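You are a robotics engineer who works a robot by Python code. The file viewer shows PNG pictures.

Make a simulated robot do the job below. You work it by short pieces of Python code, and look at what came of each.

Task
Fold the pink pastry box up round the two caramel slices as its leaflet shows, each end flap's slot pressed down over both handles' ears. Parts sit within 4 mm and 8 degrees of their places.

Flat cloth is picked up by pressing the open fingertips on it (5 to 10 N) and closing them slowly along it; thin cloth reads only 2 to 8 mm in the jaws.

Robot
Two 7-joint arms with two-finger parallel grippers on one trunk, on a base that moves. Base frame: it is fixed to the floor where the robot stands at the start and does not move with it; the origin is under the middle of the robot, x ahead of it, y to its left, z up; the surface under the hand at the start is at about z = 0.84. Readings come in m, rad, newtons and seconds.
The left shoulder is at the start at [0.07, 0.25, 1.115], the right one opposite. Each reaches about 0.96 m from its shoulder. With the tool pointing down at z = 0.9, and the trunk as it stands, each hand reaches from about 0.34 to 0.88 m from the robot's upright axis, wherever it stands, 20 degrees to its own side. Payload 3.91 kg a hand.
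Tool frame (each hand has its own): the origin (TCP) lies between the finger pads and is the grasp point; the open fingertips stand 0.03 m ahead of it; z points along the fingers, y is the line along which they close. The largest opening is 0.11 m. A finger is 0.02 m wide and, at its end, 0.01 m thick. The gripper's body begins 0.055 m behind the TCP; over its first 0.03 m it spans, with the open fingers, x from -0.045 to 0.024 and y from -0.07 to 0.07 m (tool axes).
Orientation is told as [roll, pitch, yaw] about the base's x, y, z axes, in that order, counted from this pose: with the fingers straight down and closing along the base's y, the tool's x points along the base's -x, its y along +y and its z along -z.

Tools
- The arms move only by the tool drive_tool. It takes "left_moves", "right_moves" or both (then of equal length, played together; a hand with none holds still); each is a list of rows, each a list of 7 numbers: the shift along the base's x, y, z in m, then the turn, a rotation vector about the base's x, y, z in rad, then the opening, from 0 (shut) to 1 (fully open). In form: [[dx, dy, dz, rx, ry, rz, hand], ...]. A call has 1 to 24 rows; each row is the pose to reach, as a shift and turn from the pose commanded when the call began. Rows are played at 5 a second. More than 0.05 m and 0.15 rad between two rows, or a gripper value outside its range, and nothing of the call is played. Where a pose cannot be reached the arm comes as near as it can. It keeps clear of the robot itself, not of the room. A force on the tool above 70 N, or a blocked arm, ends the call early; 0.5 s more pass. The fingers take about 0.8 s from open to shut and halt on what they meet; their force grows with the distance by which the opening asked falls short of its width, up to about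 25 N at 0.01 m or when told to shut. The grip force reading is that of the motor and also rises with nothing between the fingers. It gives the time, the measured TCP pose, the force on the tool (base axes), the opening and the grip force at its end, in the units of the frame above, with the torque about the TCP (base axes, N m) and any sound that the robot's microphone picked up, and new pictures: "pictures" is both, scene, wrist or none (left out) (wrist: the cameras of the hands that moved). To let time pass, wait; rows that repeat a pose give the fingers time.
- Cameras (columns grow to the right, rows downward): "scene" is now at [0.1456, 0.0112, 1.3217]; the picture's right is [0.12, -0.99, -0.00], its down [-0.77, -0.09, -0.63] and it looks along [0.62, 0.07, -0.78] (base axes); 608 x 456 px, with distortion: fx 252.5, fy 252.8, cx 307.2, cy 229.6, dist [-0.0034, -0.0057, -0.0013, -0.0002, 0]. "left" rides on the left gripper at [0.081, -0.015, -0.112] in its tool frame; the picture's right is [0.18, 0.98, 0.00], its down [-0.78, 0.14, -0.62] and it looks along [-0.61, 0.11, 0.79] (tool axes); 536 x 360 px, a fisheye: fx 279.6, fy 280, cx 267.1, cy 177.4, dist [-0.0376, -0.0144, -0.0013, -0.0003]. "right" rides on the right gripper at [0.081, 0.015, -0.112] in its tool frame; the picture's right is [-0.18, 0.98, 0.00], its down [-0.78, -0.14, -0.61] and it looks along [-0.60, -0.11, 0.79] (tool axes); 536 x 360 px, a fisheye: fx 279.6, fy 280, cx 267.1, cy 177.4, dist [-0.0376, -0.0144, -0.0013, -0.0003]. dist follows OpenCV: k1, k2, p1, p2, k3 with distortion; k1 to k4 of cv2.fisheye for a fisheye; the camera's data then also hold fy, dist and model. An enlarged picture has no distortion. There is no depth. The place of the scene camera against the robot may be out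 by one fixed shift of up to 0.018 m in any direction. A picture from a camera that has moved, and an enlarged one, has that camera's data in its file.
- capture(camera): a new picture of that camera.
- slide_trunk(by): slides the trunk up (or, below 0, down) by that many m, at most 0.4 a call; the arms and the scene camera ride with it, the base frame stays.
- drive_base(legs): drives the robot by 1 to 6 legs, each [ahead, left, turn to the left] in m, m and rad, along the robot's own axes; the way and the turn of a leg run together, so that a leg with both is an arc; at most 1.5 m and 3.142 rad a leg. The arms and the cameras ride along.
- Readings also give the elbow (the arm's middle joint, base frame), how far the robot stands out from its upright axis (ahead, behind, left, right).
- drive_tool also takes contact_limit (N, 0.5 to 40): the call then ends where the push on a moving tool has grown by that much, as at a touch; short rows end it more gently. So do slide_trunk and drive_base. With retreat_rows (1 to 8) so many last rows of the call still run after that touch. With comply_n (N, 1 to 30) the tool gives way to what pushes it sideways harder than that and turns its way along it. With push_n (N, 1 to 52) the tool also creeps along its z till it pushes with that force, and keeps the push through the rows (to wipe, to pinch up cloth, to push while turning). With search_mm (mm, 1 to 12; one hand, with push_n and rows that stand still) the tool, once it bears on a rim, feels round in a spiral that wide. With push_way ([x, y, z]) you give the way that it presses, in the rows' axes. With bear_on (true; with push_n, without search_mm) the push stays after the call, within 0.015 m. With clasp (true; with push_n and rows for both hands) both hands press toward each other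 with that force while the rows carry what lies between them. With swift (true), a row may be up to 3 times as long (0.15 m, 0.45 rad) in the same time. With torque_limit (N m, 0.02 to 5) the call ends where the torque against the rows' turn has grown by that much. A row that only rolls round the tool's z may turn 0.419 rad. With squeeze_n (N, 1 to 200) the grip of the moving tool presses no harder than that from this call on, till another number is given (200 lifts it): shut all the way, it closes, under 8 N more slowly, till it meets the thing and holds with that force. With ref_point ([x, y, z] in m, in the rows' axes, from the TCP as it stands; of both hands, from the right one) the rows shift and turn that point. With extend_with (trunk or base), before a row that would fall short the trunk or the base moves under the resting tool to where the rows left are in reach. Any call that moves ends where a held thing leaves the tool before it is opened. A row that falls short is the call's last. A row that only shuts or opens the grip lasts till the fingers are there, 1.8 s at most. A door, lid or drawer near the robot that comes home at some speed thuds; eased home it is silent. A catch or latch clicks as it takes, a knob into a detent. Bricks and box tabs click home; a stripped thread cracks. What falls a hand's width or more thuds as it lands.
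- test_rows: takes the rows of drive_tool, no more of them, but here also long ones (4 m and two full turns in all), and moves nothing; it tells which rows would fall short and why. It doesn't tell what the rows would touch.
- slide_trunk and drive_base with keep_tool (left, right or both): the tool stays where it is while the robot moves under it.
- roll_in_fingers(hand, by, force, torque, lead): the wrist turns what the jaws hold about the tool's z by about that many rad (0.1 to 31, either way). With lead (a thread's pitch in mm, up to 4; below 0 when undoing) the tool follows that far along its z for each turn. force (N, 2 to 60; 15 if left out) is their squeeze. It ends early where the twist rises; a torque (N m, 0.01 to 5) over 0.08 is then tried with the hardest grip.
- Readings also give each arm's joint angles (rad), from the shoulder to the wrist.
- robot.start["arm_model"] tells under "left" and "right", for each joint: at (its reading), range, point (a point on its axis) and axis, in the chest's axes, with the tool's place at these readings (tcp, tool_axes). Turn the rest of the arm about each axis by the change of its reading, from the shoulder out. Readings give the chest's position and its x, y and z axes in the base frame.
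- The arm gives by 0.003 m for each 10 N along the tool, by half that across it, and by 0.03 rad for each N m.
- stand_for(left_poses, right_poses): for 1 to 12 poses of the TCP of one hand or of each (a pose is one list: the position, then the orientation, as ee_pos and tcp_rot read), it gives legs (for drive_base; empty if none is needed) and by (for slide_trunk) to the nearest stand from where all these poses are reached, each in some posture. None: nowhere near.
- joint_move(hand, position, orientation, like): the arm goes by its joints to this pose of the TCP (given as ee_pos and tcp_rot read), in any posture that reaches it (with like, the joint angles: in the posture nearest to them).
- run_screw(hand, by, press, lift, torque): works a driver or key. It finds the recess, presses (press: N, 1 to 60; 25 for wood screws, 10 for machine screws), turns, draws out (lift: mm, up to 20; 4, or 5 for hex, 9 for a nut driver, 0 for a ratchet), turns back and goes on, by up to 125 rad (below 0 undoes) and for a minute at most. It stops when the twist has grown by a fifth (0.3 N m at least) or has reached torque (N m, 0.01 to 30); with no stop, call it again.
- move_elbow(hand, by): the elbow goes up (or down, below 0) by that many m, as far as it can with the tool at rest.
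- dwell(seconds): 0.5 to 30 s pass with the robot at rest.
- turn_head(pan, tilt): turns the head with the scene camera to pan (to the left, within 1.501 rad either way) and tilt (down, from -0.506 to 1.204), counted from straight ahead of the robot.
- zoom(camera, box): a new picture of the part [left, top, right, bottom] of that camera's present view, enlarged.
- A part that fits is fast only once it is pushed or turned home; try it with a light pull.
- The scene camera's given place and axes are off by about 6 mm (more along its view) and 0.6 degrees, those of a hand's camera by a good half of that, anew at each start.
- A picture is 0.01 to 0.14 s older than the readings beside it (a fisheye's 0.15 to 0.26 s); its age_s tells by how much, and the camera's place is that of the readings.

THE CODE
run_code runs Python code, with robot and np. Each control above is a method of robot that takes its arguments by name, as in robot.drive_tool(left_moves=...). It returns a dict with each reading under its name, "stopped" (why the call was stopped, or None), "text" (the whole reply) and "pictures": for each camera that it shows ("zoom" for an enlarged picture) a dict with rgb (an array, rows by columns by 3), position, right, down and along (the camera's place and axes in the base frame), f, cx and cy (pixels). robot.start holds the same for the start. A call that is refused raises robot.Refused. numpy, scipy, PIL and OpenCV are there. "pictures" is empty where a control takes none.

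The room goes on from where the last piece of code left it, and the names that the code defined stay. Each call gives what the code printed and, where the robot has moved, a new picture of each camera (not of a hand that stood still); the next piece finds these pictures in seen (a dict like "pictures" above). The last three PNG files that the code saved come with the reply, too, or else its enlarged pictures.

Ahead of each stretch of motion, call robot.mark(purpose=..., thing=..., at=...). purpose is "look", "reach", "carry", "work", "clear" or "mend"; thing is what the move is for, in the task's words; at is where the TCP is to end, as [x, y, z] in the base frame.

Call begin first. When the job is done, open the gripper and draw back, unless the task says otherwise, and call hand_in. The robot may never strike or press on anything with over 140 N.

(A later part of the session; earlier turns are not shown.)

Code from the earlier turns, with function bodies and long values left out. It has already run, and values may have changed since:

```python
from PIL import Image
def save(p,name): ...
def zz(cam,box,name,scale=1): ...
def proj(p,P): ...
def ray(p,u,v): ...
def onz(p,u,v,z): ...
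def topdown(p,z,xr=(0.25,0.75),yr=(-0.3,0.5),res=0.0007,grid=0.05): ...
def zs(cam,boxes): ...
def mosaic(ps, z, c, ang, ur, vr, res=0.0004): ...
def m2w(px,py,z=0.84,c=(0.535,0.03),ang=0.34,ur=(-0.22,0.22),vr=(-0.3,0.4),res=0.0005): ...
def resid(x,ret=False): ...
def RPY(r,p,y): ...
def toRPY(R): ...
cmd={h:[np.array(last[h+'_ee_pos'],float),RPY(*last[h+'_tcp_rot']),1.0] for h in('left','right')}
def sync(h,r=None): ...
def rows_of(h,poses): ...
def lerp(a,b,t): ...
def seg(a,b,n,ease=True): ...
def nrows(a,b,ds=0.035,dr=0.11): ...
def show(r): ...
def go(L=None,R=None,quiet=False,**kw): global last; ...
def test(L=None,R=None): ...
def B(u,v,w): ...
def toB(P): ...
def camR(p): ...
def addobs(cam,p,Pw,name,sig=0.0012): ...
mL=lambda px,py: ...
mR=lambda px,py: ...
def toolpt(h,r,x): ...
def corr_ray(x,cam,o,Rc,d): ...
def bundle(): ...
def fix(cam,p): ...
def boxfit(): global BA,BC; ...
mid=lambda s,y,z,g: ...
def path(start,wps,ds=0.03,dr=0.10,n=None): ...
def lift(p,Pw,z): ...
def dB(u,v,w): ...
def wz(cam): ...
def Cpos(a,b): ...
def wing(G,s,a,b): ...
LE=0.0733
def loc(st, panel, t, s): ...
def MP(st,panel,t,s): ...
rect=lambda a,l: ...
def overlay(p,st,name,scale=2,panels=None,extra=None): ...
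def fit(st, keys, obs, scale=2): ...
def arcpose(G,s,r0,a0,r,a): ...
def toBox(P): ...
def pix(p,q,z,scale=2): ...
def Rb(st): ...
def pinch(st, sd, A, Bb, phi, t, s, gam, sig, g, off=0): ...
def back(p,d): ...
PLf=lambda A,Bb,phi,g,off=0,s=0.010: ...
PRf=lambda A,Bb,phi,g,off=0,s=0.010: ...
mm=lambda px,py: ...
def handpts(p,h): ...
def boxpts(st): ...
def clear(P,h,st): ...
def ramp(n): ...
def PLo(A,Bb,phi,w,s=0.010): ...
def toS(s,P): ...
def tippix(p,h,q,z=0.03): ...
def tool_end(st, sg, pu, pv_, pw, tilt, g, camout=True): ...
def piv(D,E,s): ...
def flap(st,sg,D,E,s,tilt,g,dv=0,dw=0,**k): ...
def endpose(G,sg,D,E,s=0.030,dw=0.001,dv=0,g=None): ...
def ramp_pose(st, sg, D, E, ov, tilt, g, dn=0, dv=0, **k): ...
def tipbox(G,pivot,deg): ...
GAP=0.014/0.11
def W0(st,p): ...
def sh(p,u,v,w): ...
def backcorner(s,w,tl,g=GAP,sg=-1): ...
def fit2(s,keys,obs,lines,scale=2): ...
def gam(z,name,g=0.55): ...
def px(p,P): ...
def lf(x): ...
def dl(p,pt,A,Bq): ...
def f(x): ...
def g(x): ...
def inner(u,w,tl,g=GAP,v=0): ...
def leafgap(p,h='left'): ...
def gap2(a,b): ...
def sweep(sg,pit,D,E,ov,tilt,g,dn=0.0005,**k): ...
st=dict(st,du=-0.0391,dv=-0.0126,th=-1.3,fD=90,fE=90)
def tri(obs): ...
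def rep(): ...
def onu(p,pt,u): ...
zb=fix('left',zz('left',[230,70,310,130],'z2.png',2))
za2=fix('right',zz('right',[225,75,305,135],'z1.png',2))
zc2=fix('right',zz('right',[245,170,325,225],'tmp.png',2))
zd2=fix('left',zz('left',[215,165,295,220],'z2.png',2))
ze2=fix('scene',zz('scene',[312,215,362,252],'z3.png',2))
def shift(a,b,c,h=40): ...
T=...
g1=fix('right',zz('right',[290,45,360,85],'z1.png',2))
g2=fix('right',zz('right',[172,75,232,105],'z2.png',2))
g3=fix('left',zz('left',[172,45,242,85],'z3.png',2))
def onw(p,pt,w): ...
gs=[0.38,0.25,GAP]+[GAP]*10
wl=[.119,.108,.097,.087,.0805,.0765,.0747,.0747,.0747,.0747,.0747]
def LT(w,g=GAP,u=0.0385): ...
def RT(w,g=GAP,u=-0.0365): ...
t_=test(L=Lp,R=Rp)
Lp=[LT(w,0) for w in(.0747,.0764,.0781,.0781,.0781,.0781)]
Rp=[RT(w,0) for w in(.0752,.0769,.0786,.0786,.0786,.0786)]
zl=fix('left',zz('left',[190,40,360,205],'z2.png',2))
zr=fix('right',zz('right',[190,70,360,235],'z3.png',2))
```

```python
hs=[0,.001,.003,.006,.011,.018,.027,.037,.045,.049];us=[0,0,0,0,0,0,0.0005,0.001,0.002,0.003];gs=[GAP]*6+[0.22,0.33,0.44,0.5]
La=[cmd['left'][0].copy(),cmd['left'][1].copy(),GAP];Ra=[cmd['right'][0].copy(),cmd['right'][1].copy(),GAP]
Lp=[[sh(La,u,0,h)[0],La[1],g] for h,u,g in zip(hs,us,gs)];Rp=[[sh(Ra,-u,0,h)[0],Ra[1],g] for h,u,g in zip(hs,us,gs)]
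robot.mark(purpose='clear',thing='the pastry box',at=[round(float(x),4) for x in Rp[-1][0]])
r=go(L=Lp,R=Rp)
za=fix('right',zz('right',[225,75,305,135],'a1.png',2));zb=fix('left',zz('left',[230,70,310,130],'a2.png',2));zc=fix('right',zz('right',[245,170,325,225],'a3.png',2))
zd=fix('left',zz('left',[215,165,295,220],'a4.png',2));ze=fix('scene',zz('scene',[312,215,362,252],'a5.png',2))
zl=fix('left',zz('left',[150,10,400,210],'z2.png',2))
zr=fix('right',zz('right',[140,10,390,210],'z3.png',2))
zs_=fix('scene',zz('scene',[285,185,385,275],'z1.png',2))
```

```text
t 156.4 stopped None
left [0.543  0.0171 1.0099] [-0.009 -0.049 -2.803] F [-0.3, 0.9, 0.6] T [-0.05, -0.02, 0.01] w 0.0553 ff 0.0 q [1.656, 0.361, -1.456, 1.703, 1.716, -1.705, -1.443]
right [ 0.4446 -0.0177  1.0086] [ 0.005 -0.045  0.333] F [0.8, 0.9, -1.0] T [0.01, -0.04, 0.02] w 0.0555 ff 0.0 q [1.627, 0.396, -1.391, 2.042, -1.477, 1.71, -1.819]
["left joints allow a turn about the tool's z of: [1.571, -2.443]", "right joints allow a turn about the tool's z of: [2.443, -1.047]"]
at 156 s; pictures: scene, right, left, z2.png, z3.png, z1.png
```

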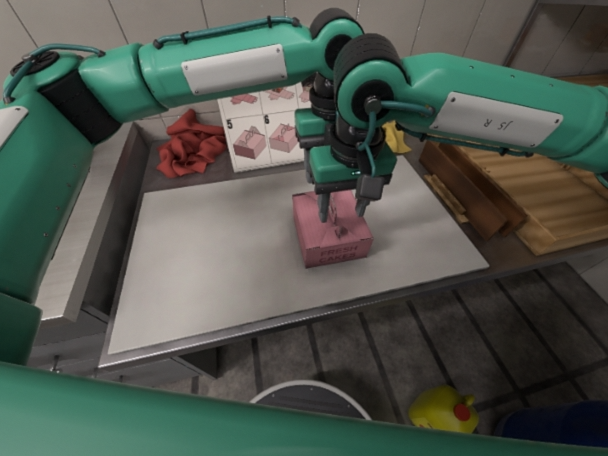

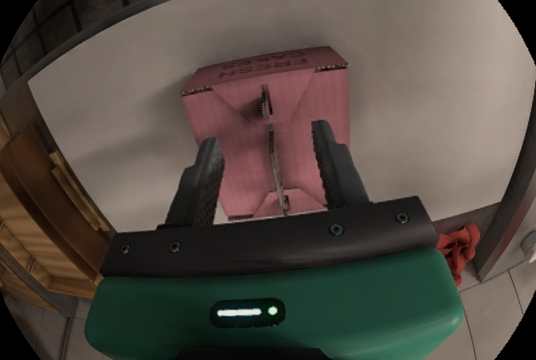

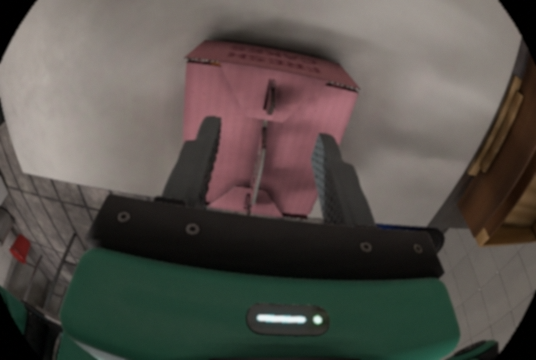

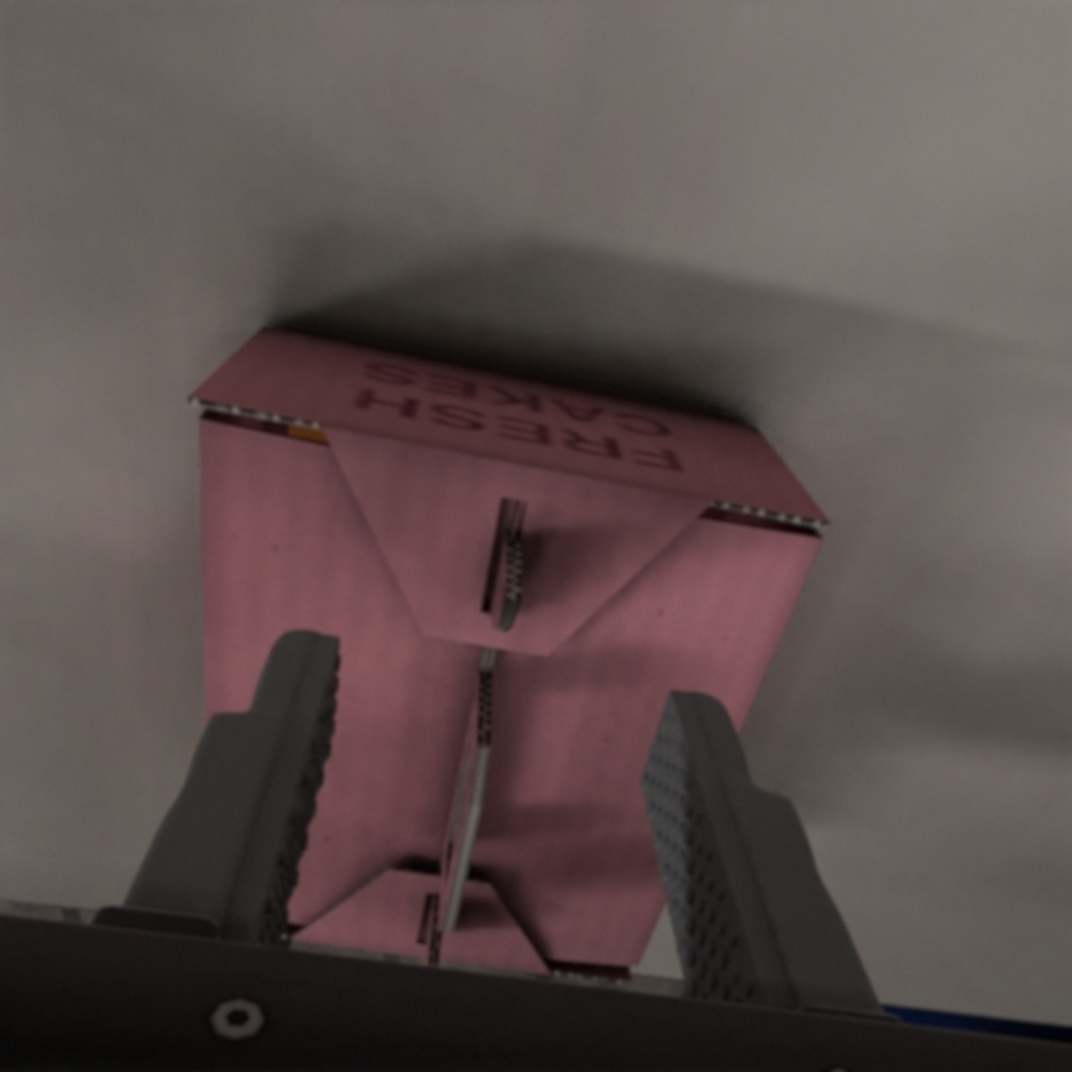

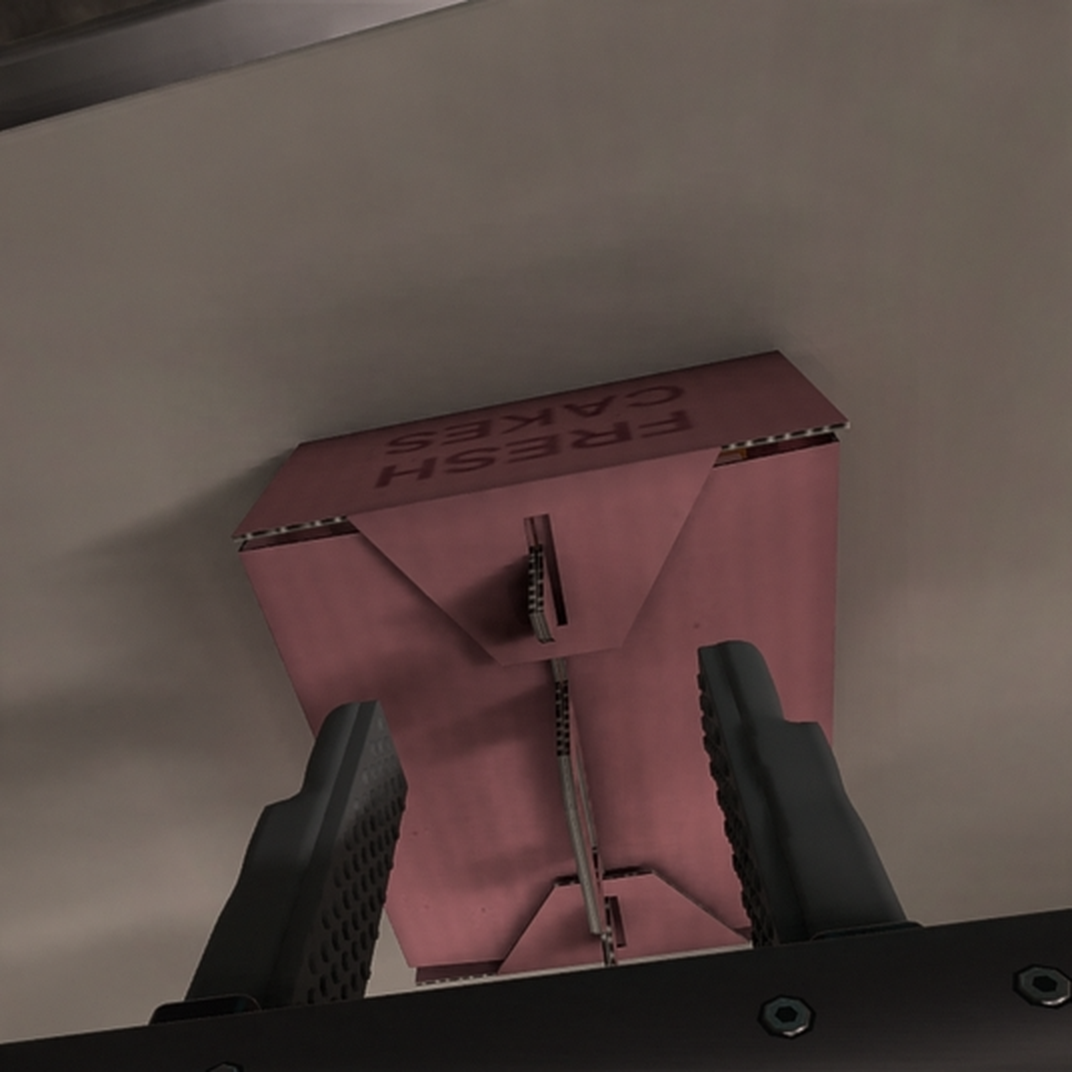

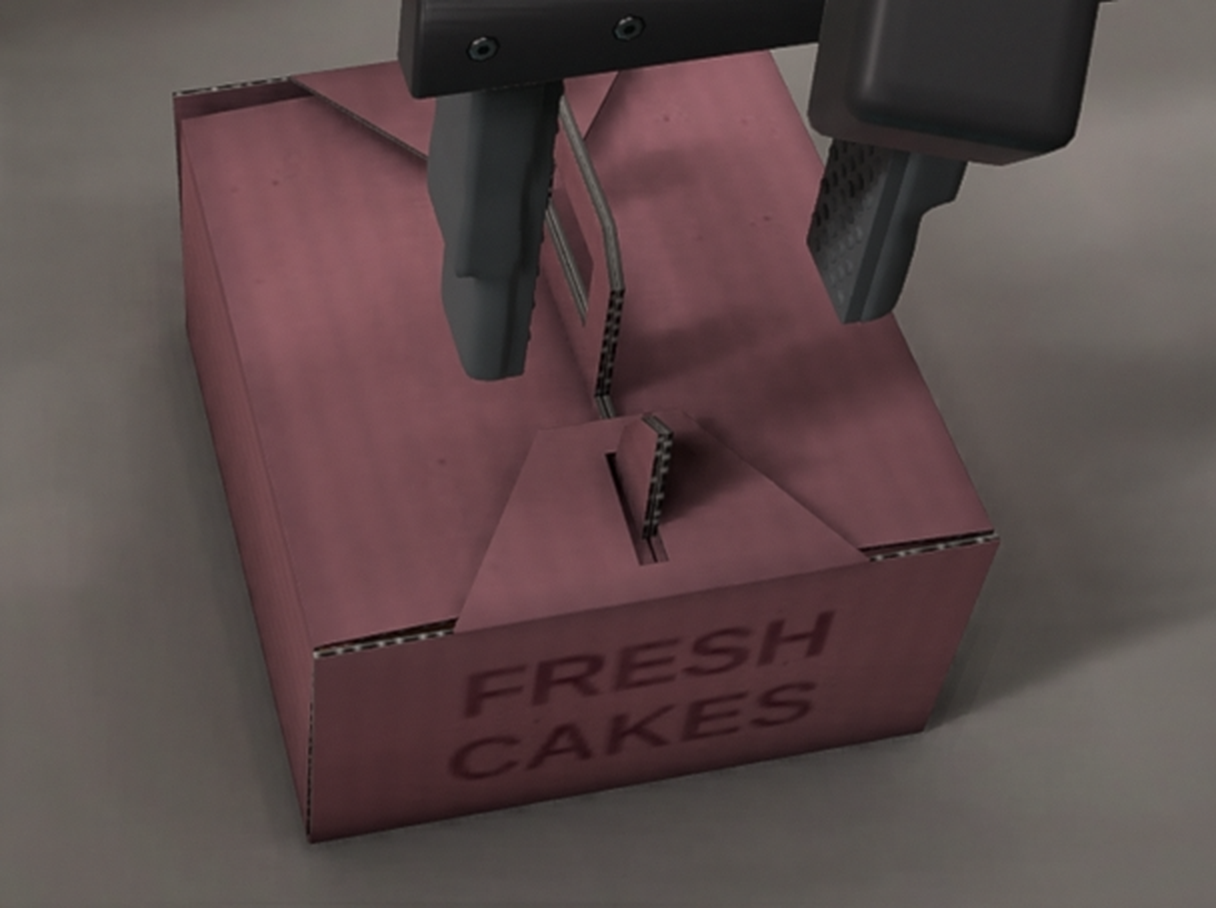

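View /workdir/runs/start0/a1.png

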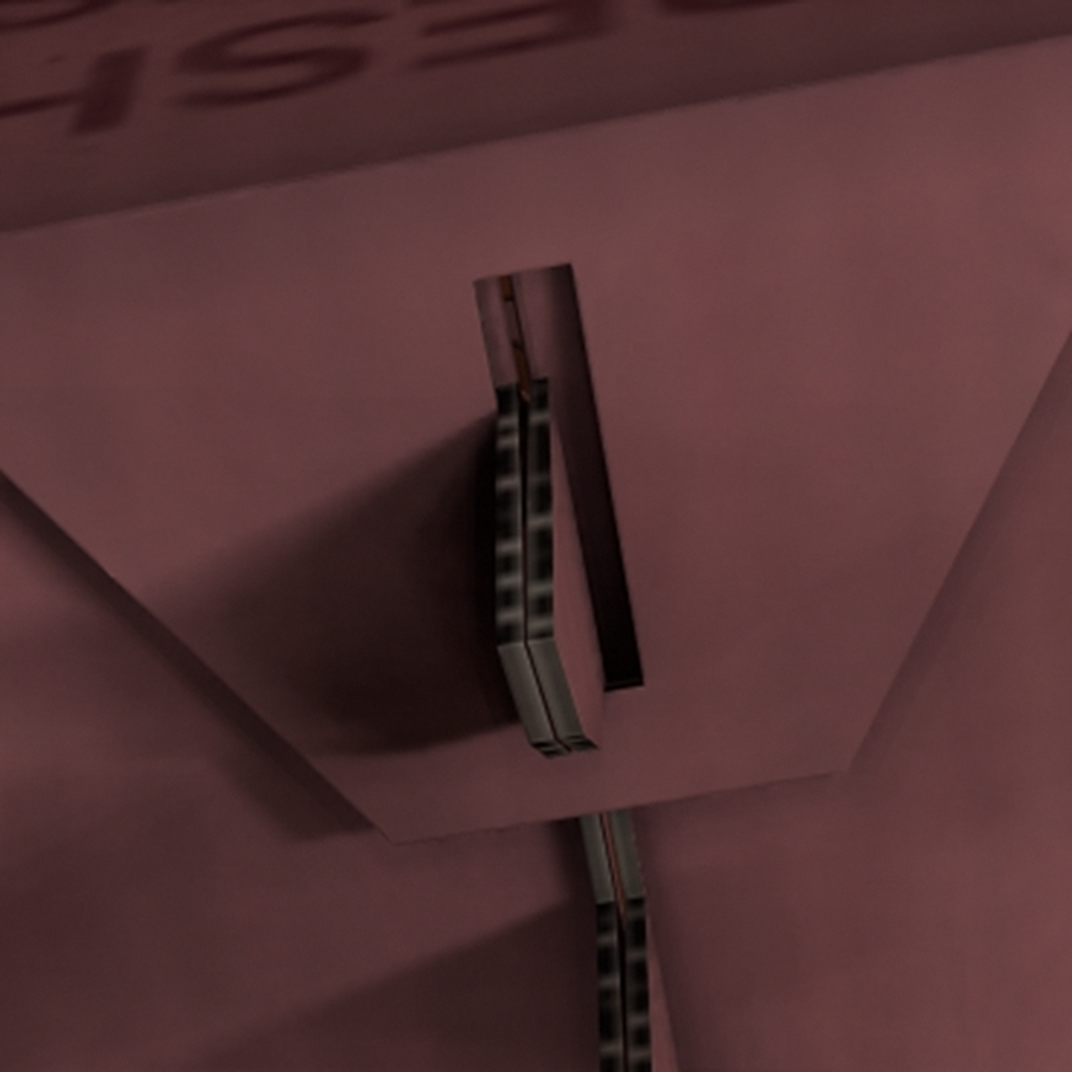

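View /workdir/runs/start0/a2.png

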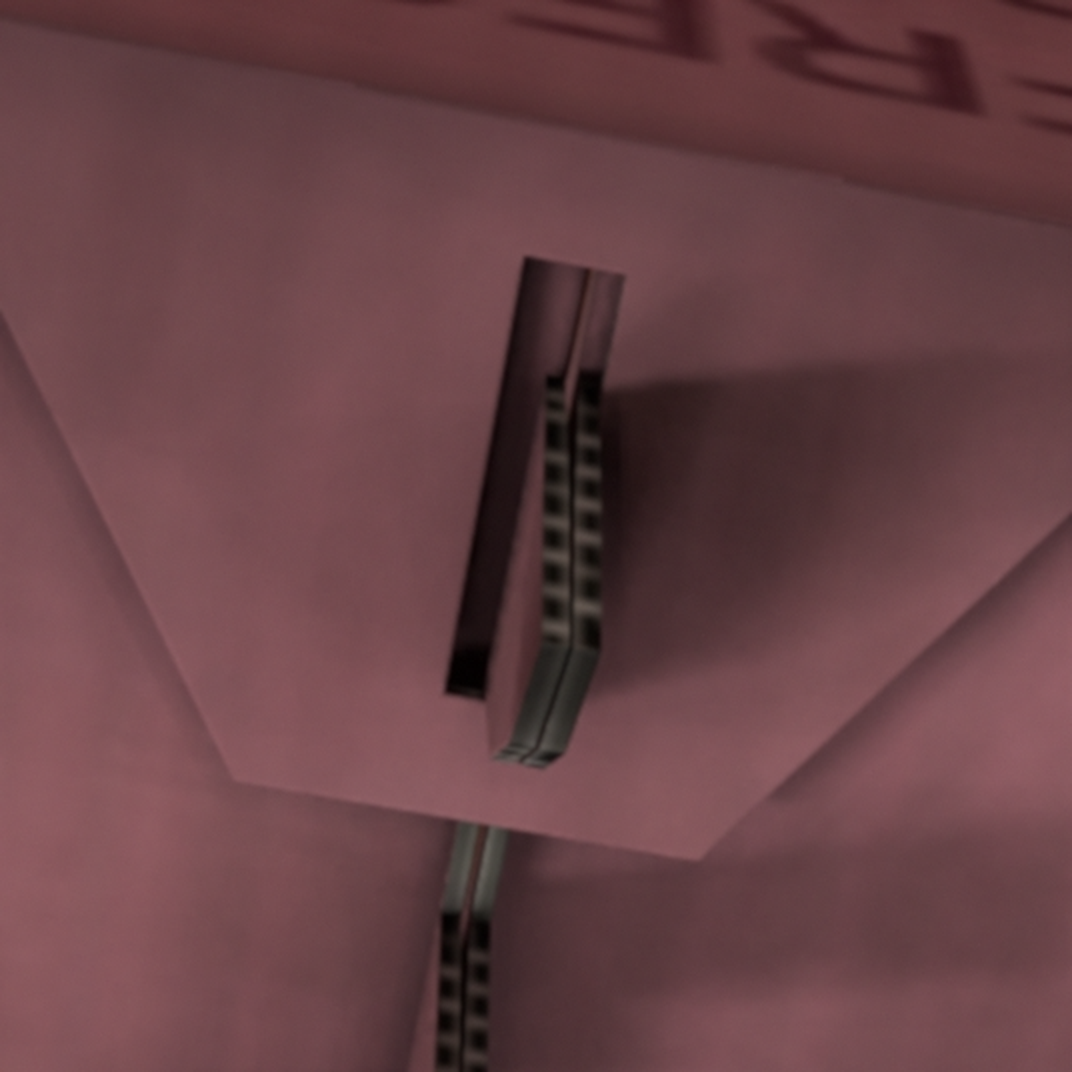

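View /workdir/runs/start0/a3.png

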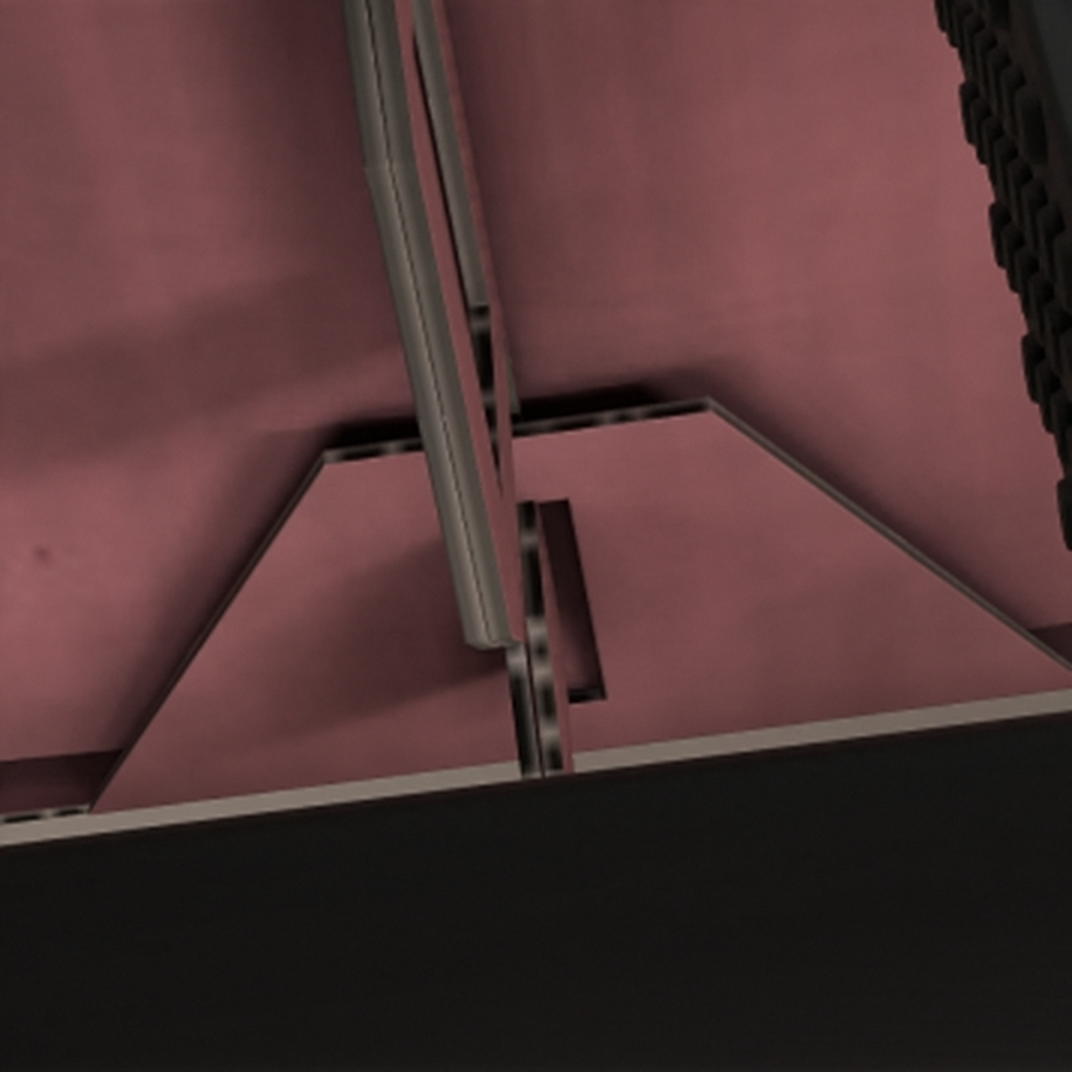

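View /workdir/runs/start0/a4.png

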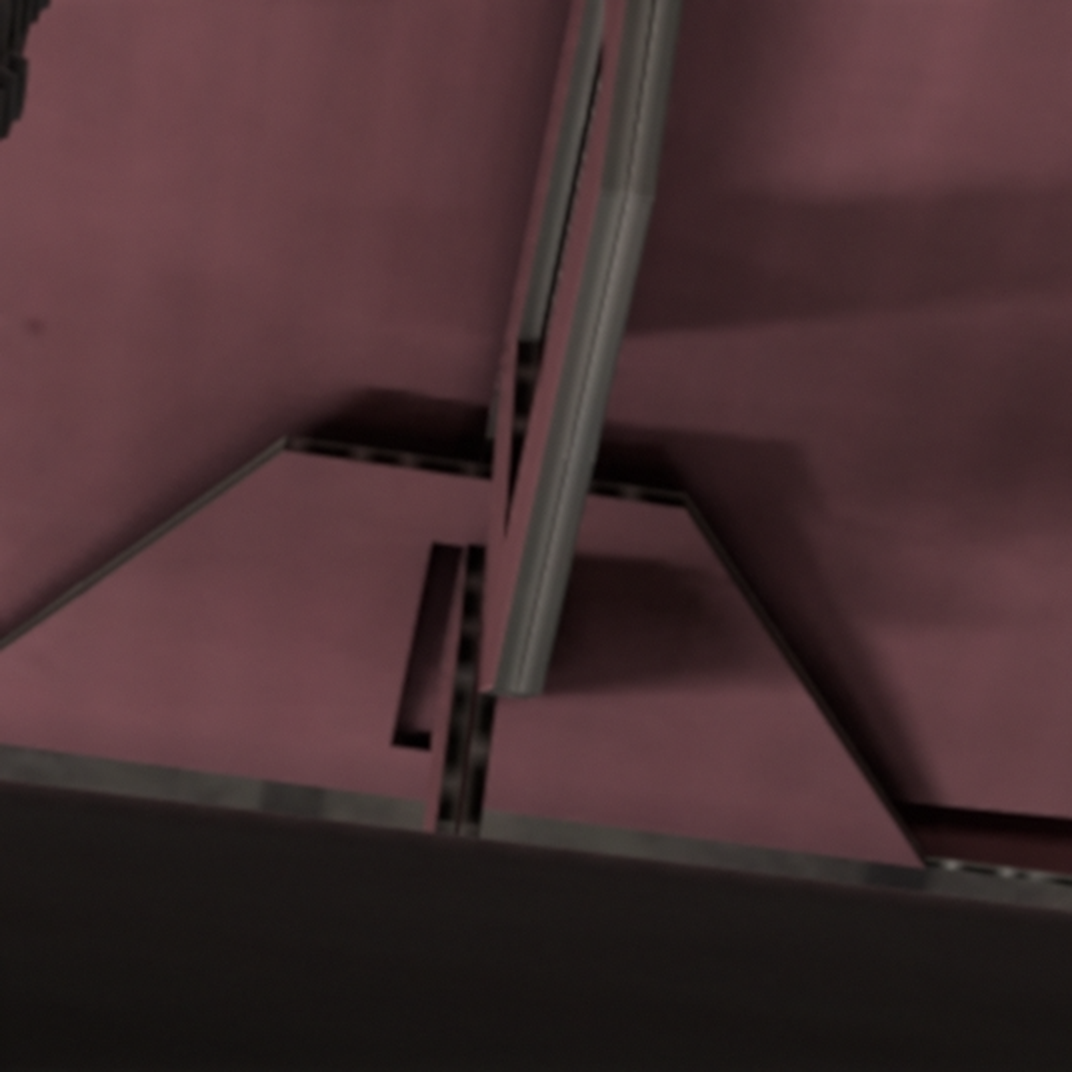

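```python
T={'n tip+':[(za,(848,770)),(zd,(285,451)),(zs_,(537,431))],'n tip-':[(za,(389,843)),(zd,(686,505))],'n tip+ RL':[(za,(848,770)),(zd,(285,451))],
'n slot+':[(za,(571,263)),(zd,(392,744))],'n base- RL':[(zr,(347,515)),(zd,(925,864))],'n base+ RS':[(zr,(721,449)),(zs_,(455,632))],'n base- RS':[(zr,(347,515)),(zs_,(872,561))],
'f tip+':[(zc,(711,410)),(zb,(236,780))],'f tip-':[(zc,(326,463)),(zb,(701,860))],'f slot+':[(zb,(524,256)),(zc,(607,698))],'f base-':[(zc,(90,812)),(zl,(712,501))],
'n top+':[(zr,(848,421)),(zs_,(314,657))],'n bot+':[(zr,(779,350)),(zs_,(311,843))],'f top+':[(zl,(189,398)),(zs_,(173,92))],'f roof+':[(zl,(200,417)),(zs_,(182,123))],'post n':[(zr,(563,755)),(zs_,(617,291))]}
for k,o in T.items():
    X,e=tri(o);print(k,np.round(X*1000,1),round(e*1000,1))
s=dict(st,nD=87,fD=87,nE=80,fE=80)
fit2(s,['du','dv','th','nD','nE'],[(zr,(501,664),'nE',-0.0143,0.039),(zr,(622,646),'nE',0.0143,0.039),(zr,(347,515),'nE',-0.04,0),(zr,(721,449),'nE',0.04,0),(zr,(232,537),'nD',-0.066,LE),(zr,(848,421),'nD',0.066,LE),(zr,(301,444),'nD',-0.066,0),(zr,(779,350),'nD',0.066,0),(zl,(391,869),'nE',0.0143,0.039),(zl,(489,882),'nE',-0.0143,0.039),(zs_,(537,431),'nE',0.0143,0.039)],[])
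s2=dict(s)
fit2(s2,['du','dv','th','fD','fE'],[(zl,(427,636),'fE',0.0143,0.039),(zl,(549,657),'fE',-0.0143,0.039),(zl,(325,427),'fE',0.04,0),(zl,(712,501),'fE',-0.04,0),(zl,(189,398),'fD',0.066,LE),(zl,(831,523),'fD',-0.066,LE),(zl,(265,331),'fD',0.066,0),(zl,(755,426),'fD',-0.066,0),(zr,(653,873),'fE',0.0143,0.039),(zr,(555,885),'fE',-0.0143,0.039)],[])
g1=fix('right',zz('right',[295,45,365,85],'z1.png',2));g2=fix('right',zz('right',[175,75,235,105],'z2.png',2));g3=fix('left',zz('left',[175,45,245,85],'z3.png',2))
```

```text
n tip+ [-34.7  14.3  77.1] 0.6
n tip- [-35.  -14.1  76.7] 0.1
n tip+ RL [-34.9  14.   77.1] 0.0
n slot+ [-66.9   3.   73.1] 0.0
n base- RL [-74.2 -39.6  71.4] 0.1
n base+ RS [-72.7  40.2  71.3] 0.3
n base- RS [-75.1 -38.8  74. ] 0.0
f tip+ [37.2 13.4 76.8] 0.1
f tip- [ 37.  -14.5  76.8] 0.3
f slot+ [69.3  2.  73.1] 0.1
f base- [ 76.  -40.8  71.8] 0.3
n top+ [-72.8  66.3  70.6] 0.8
n bot+ [-69.9  66.5  -1.2] 0.4
f top+ [77.1 65.6 72.1] 0.4
f roof+ [72.2 64.7 67.2] 0.4
post n [-24.8  -1.8 102.2] 0.5
{'du': -0.0392, 'dv': -0.0127, 'th': -1.7, 'nD': 87.5, 'nE': 87.6} [ 0  1  1 -1 -2  3  3 -1 -3  3  6  3 -2  0  1  0 -3  0  2  2  3  4]
{'du': -0.036, 'dv': -0.0133, 'th': -1.5, 'fD': 88.0, 'fE': 87.4} [-2 -3  1 -3 -3  0  1  1 -2  3  2  2  0 -1  3  3  1  1 -2  3]
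at 156 s; pictures: z1.png, z2.png, z3.png
```

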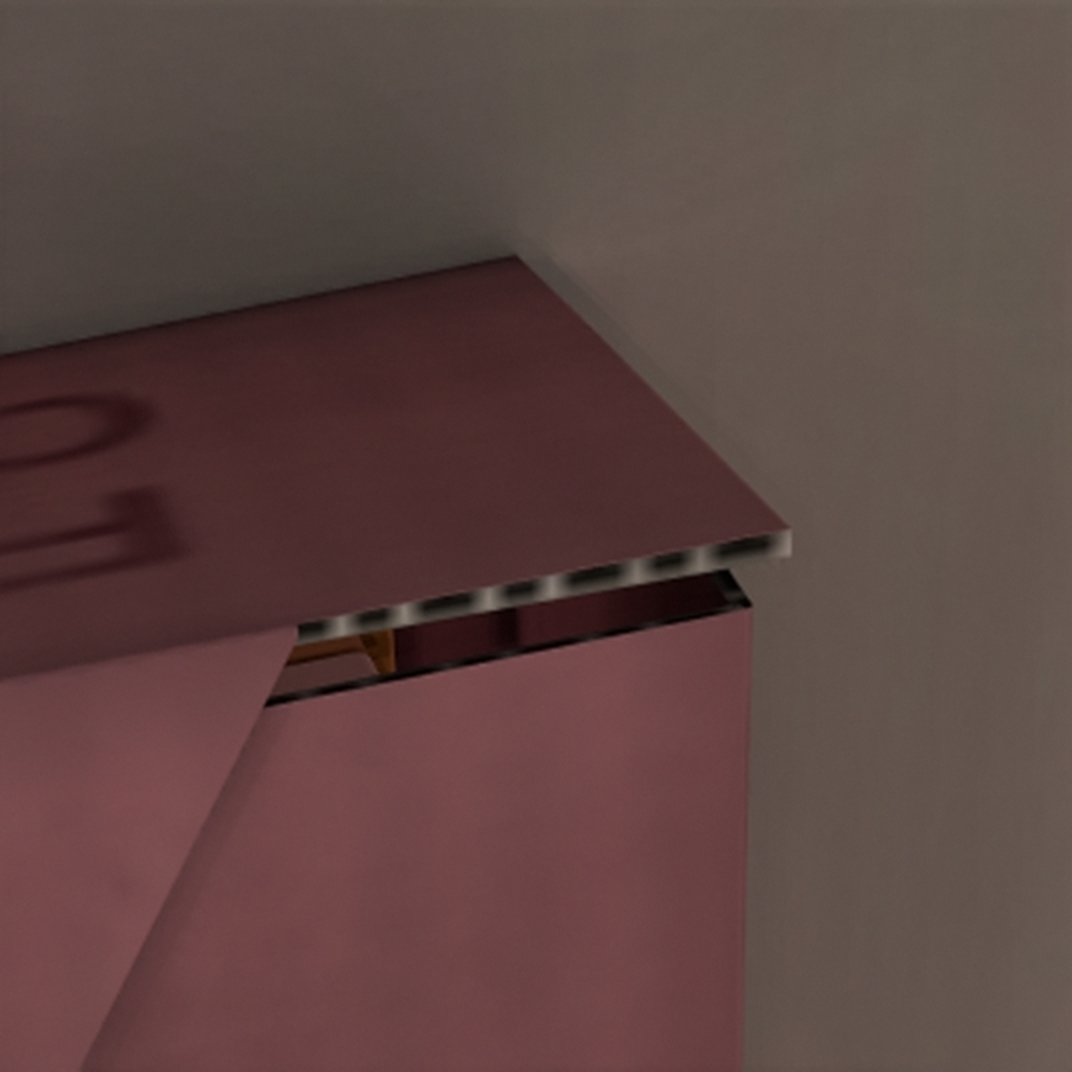

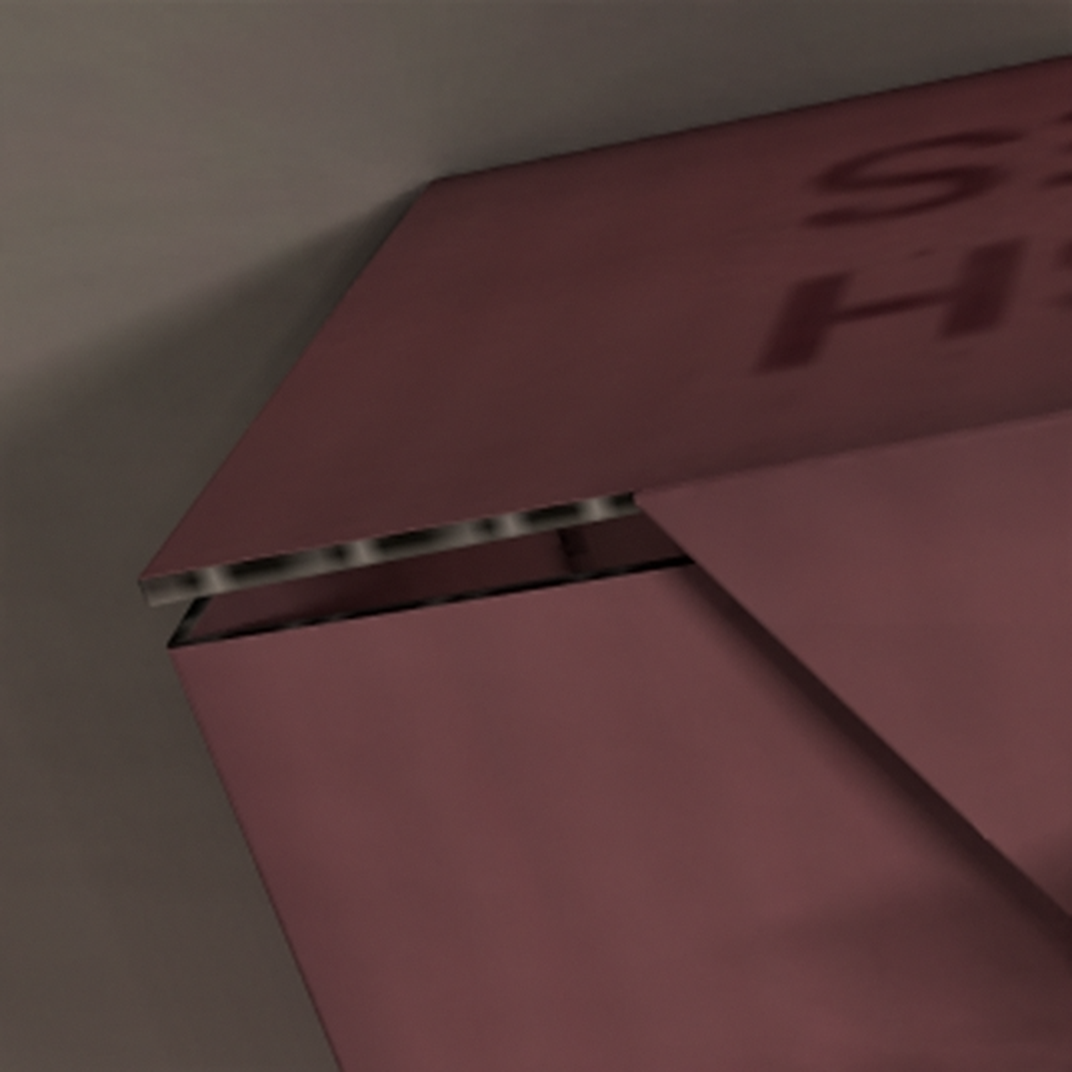

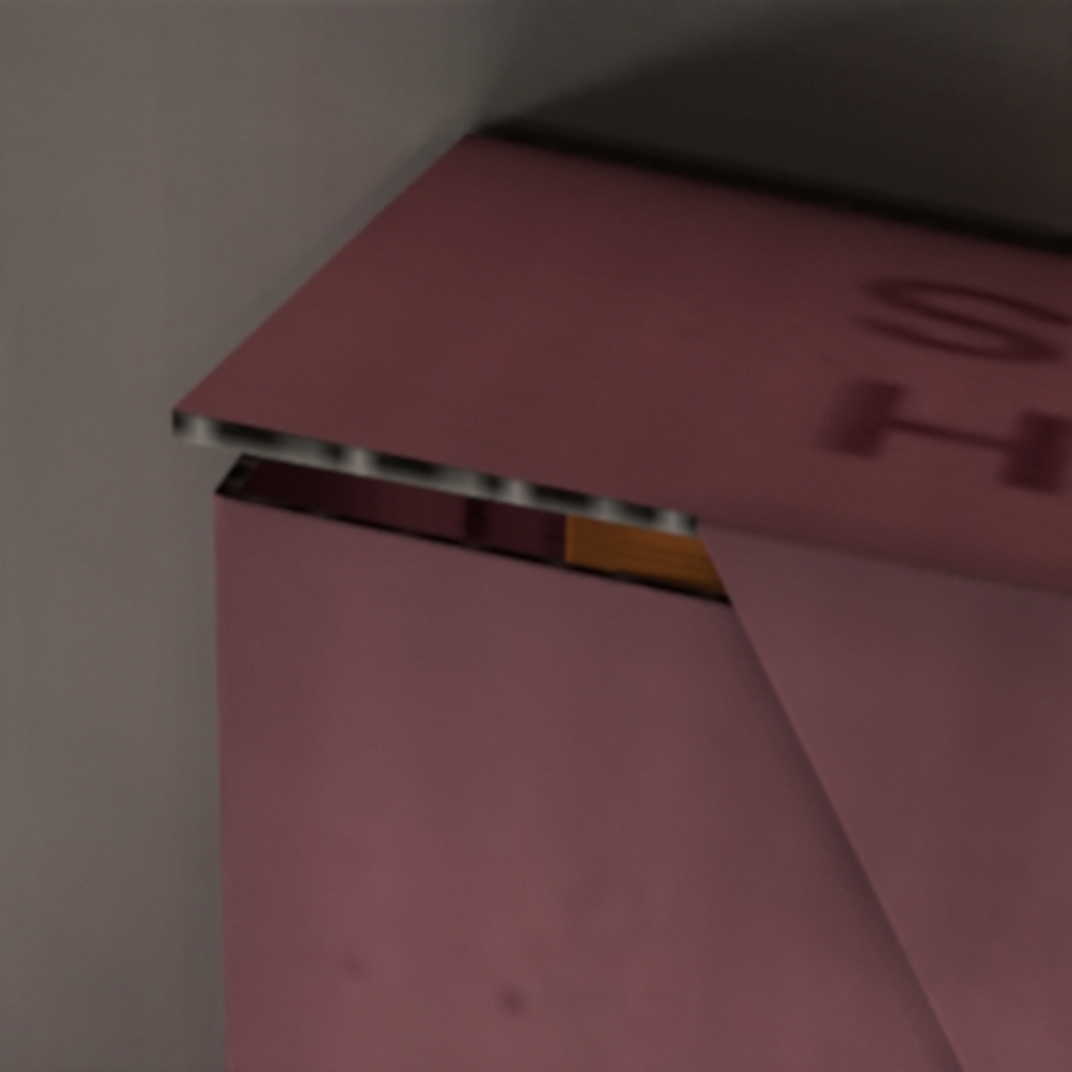

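```python
h1=fix('right',zz('right',[306,60,336,78],'z1.png',2));h2=fix('left',zz('left',[203,56,233,76],'z2.png',2));h3=fix('left',zz('left',[318,76,358,98],'z3.png',2))
for h in(h1,h2,h3):
    pass
def boost(p,name,k=2.2):
    a=np.clip((p['rgb']/255.)**0.6*k/1.6,0,1);Image.fromarray((a*255).astype(np.uint8)).resize((1072,1072),Image.LANCZOS).save(name)
boost(h1,'z1.png');boost(h2,'z2.png');boost(h3,'z3.png')
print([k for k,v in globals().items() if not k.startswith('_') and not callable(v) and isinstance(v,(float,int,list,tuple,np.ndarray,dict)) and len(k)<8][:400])
```

```text
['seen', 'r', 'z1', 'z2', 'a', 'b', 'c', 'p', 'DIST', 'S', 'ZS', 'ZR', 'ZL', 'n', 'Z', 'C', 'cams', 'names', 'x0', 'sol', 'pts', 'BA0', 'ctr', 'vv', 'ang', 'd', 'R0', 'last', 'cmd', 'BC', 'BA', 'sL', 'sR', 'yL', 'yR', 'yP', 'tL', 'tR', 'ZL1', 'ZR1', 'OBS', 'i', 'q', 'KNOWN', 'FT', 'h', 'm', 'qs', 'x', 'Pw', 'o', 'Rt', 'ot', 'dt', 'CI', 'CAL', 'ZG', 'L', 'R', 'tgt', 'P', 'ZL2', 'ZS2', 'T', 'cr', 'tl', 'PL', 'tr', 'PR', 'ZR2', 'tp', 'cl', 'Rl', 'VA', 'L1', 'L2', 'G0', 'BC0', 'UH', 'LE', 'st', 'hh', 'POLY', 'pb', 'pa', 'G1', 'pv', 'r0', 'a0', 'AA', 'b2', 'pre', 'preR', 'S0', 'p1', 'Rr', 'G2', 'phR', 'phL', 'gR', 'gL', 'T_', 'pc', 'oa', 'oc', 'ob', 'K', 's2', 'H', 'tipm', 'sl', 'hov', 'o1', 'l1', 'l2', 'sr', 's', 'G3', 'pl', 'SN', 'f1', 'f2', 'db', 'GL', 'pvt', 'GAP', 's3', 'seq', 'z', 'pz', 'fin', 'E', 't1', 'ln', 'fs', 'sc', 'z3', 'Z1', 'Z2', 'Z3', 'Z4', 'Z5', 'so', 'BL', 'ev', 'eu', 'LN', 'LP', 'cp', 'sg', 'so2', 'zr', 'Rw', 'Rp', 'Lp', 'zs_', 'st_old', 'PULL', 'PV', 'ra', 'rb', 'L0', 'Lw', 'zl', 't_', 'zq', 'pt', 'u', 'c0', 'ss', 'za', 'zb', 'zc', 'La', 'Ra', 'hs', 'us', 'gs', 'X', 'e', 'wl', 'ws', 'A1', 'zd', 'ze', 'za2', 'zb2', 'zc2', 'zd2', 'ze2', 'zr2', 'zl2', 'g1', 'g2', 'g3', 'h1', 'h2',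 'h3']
at 156 s; pictures: z1.png, z2.png, z3.png
```

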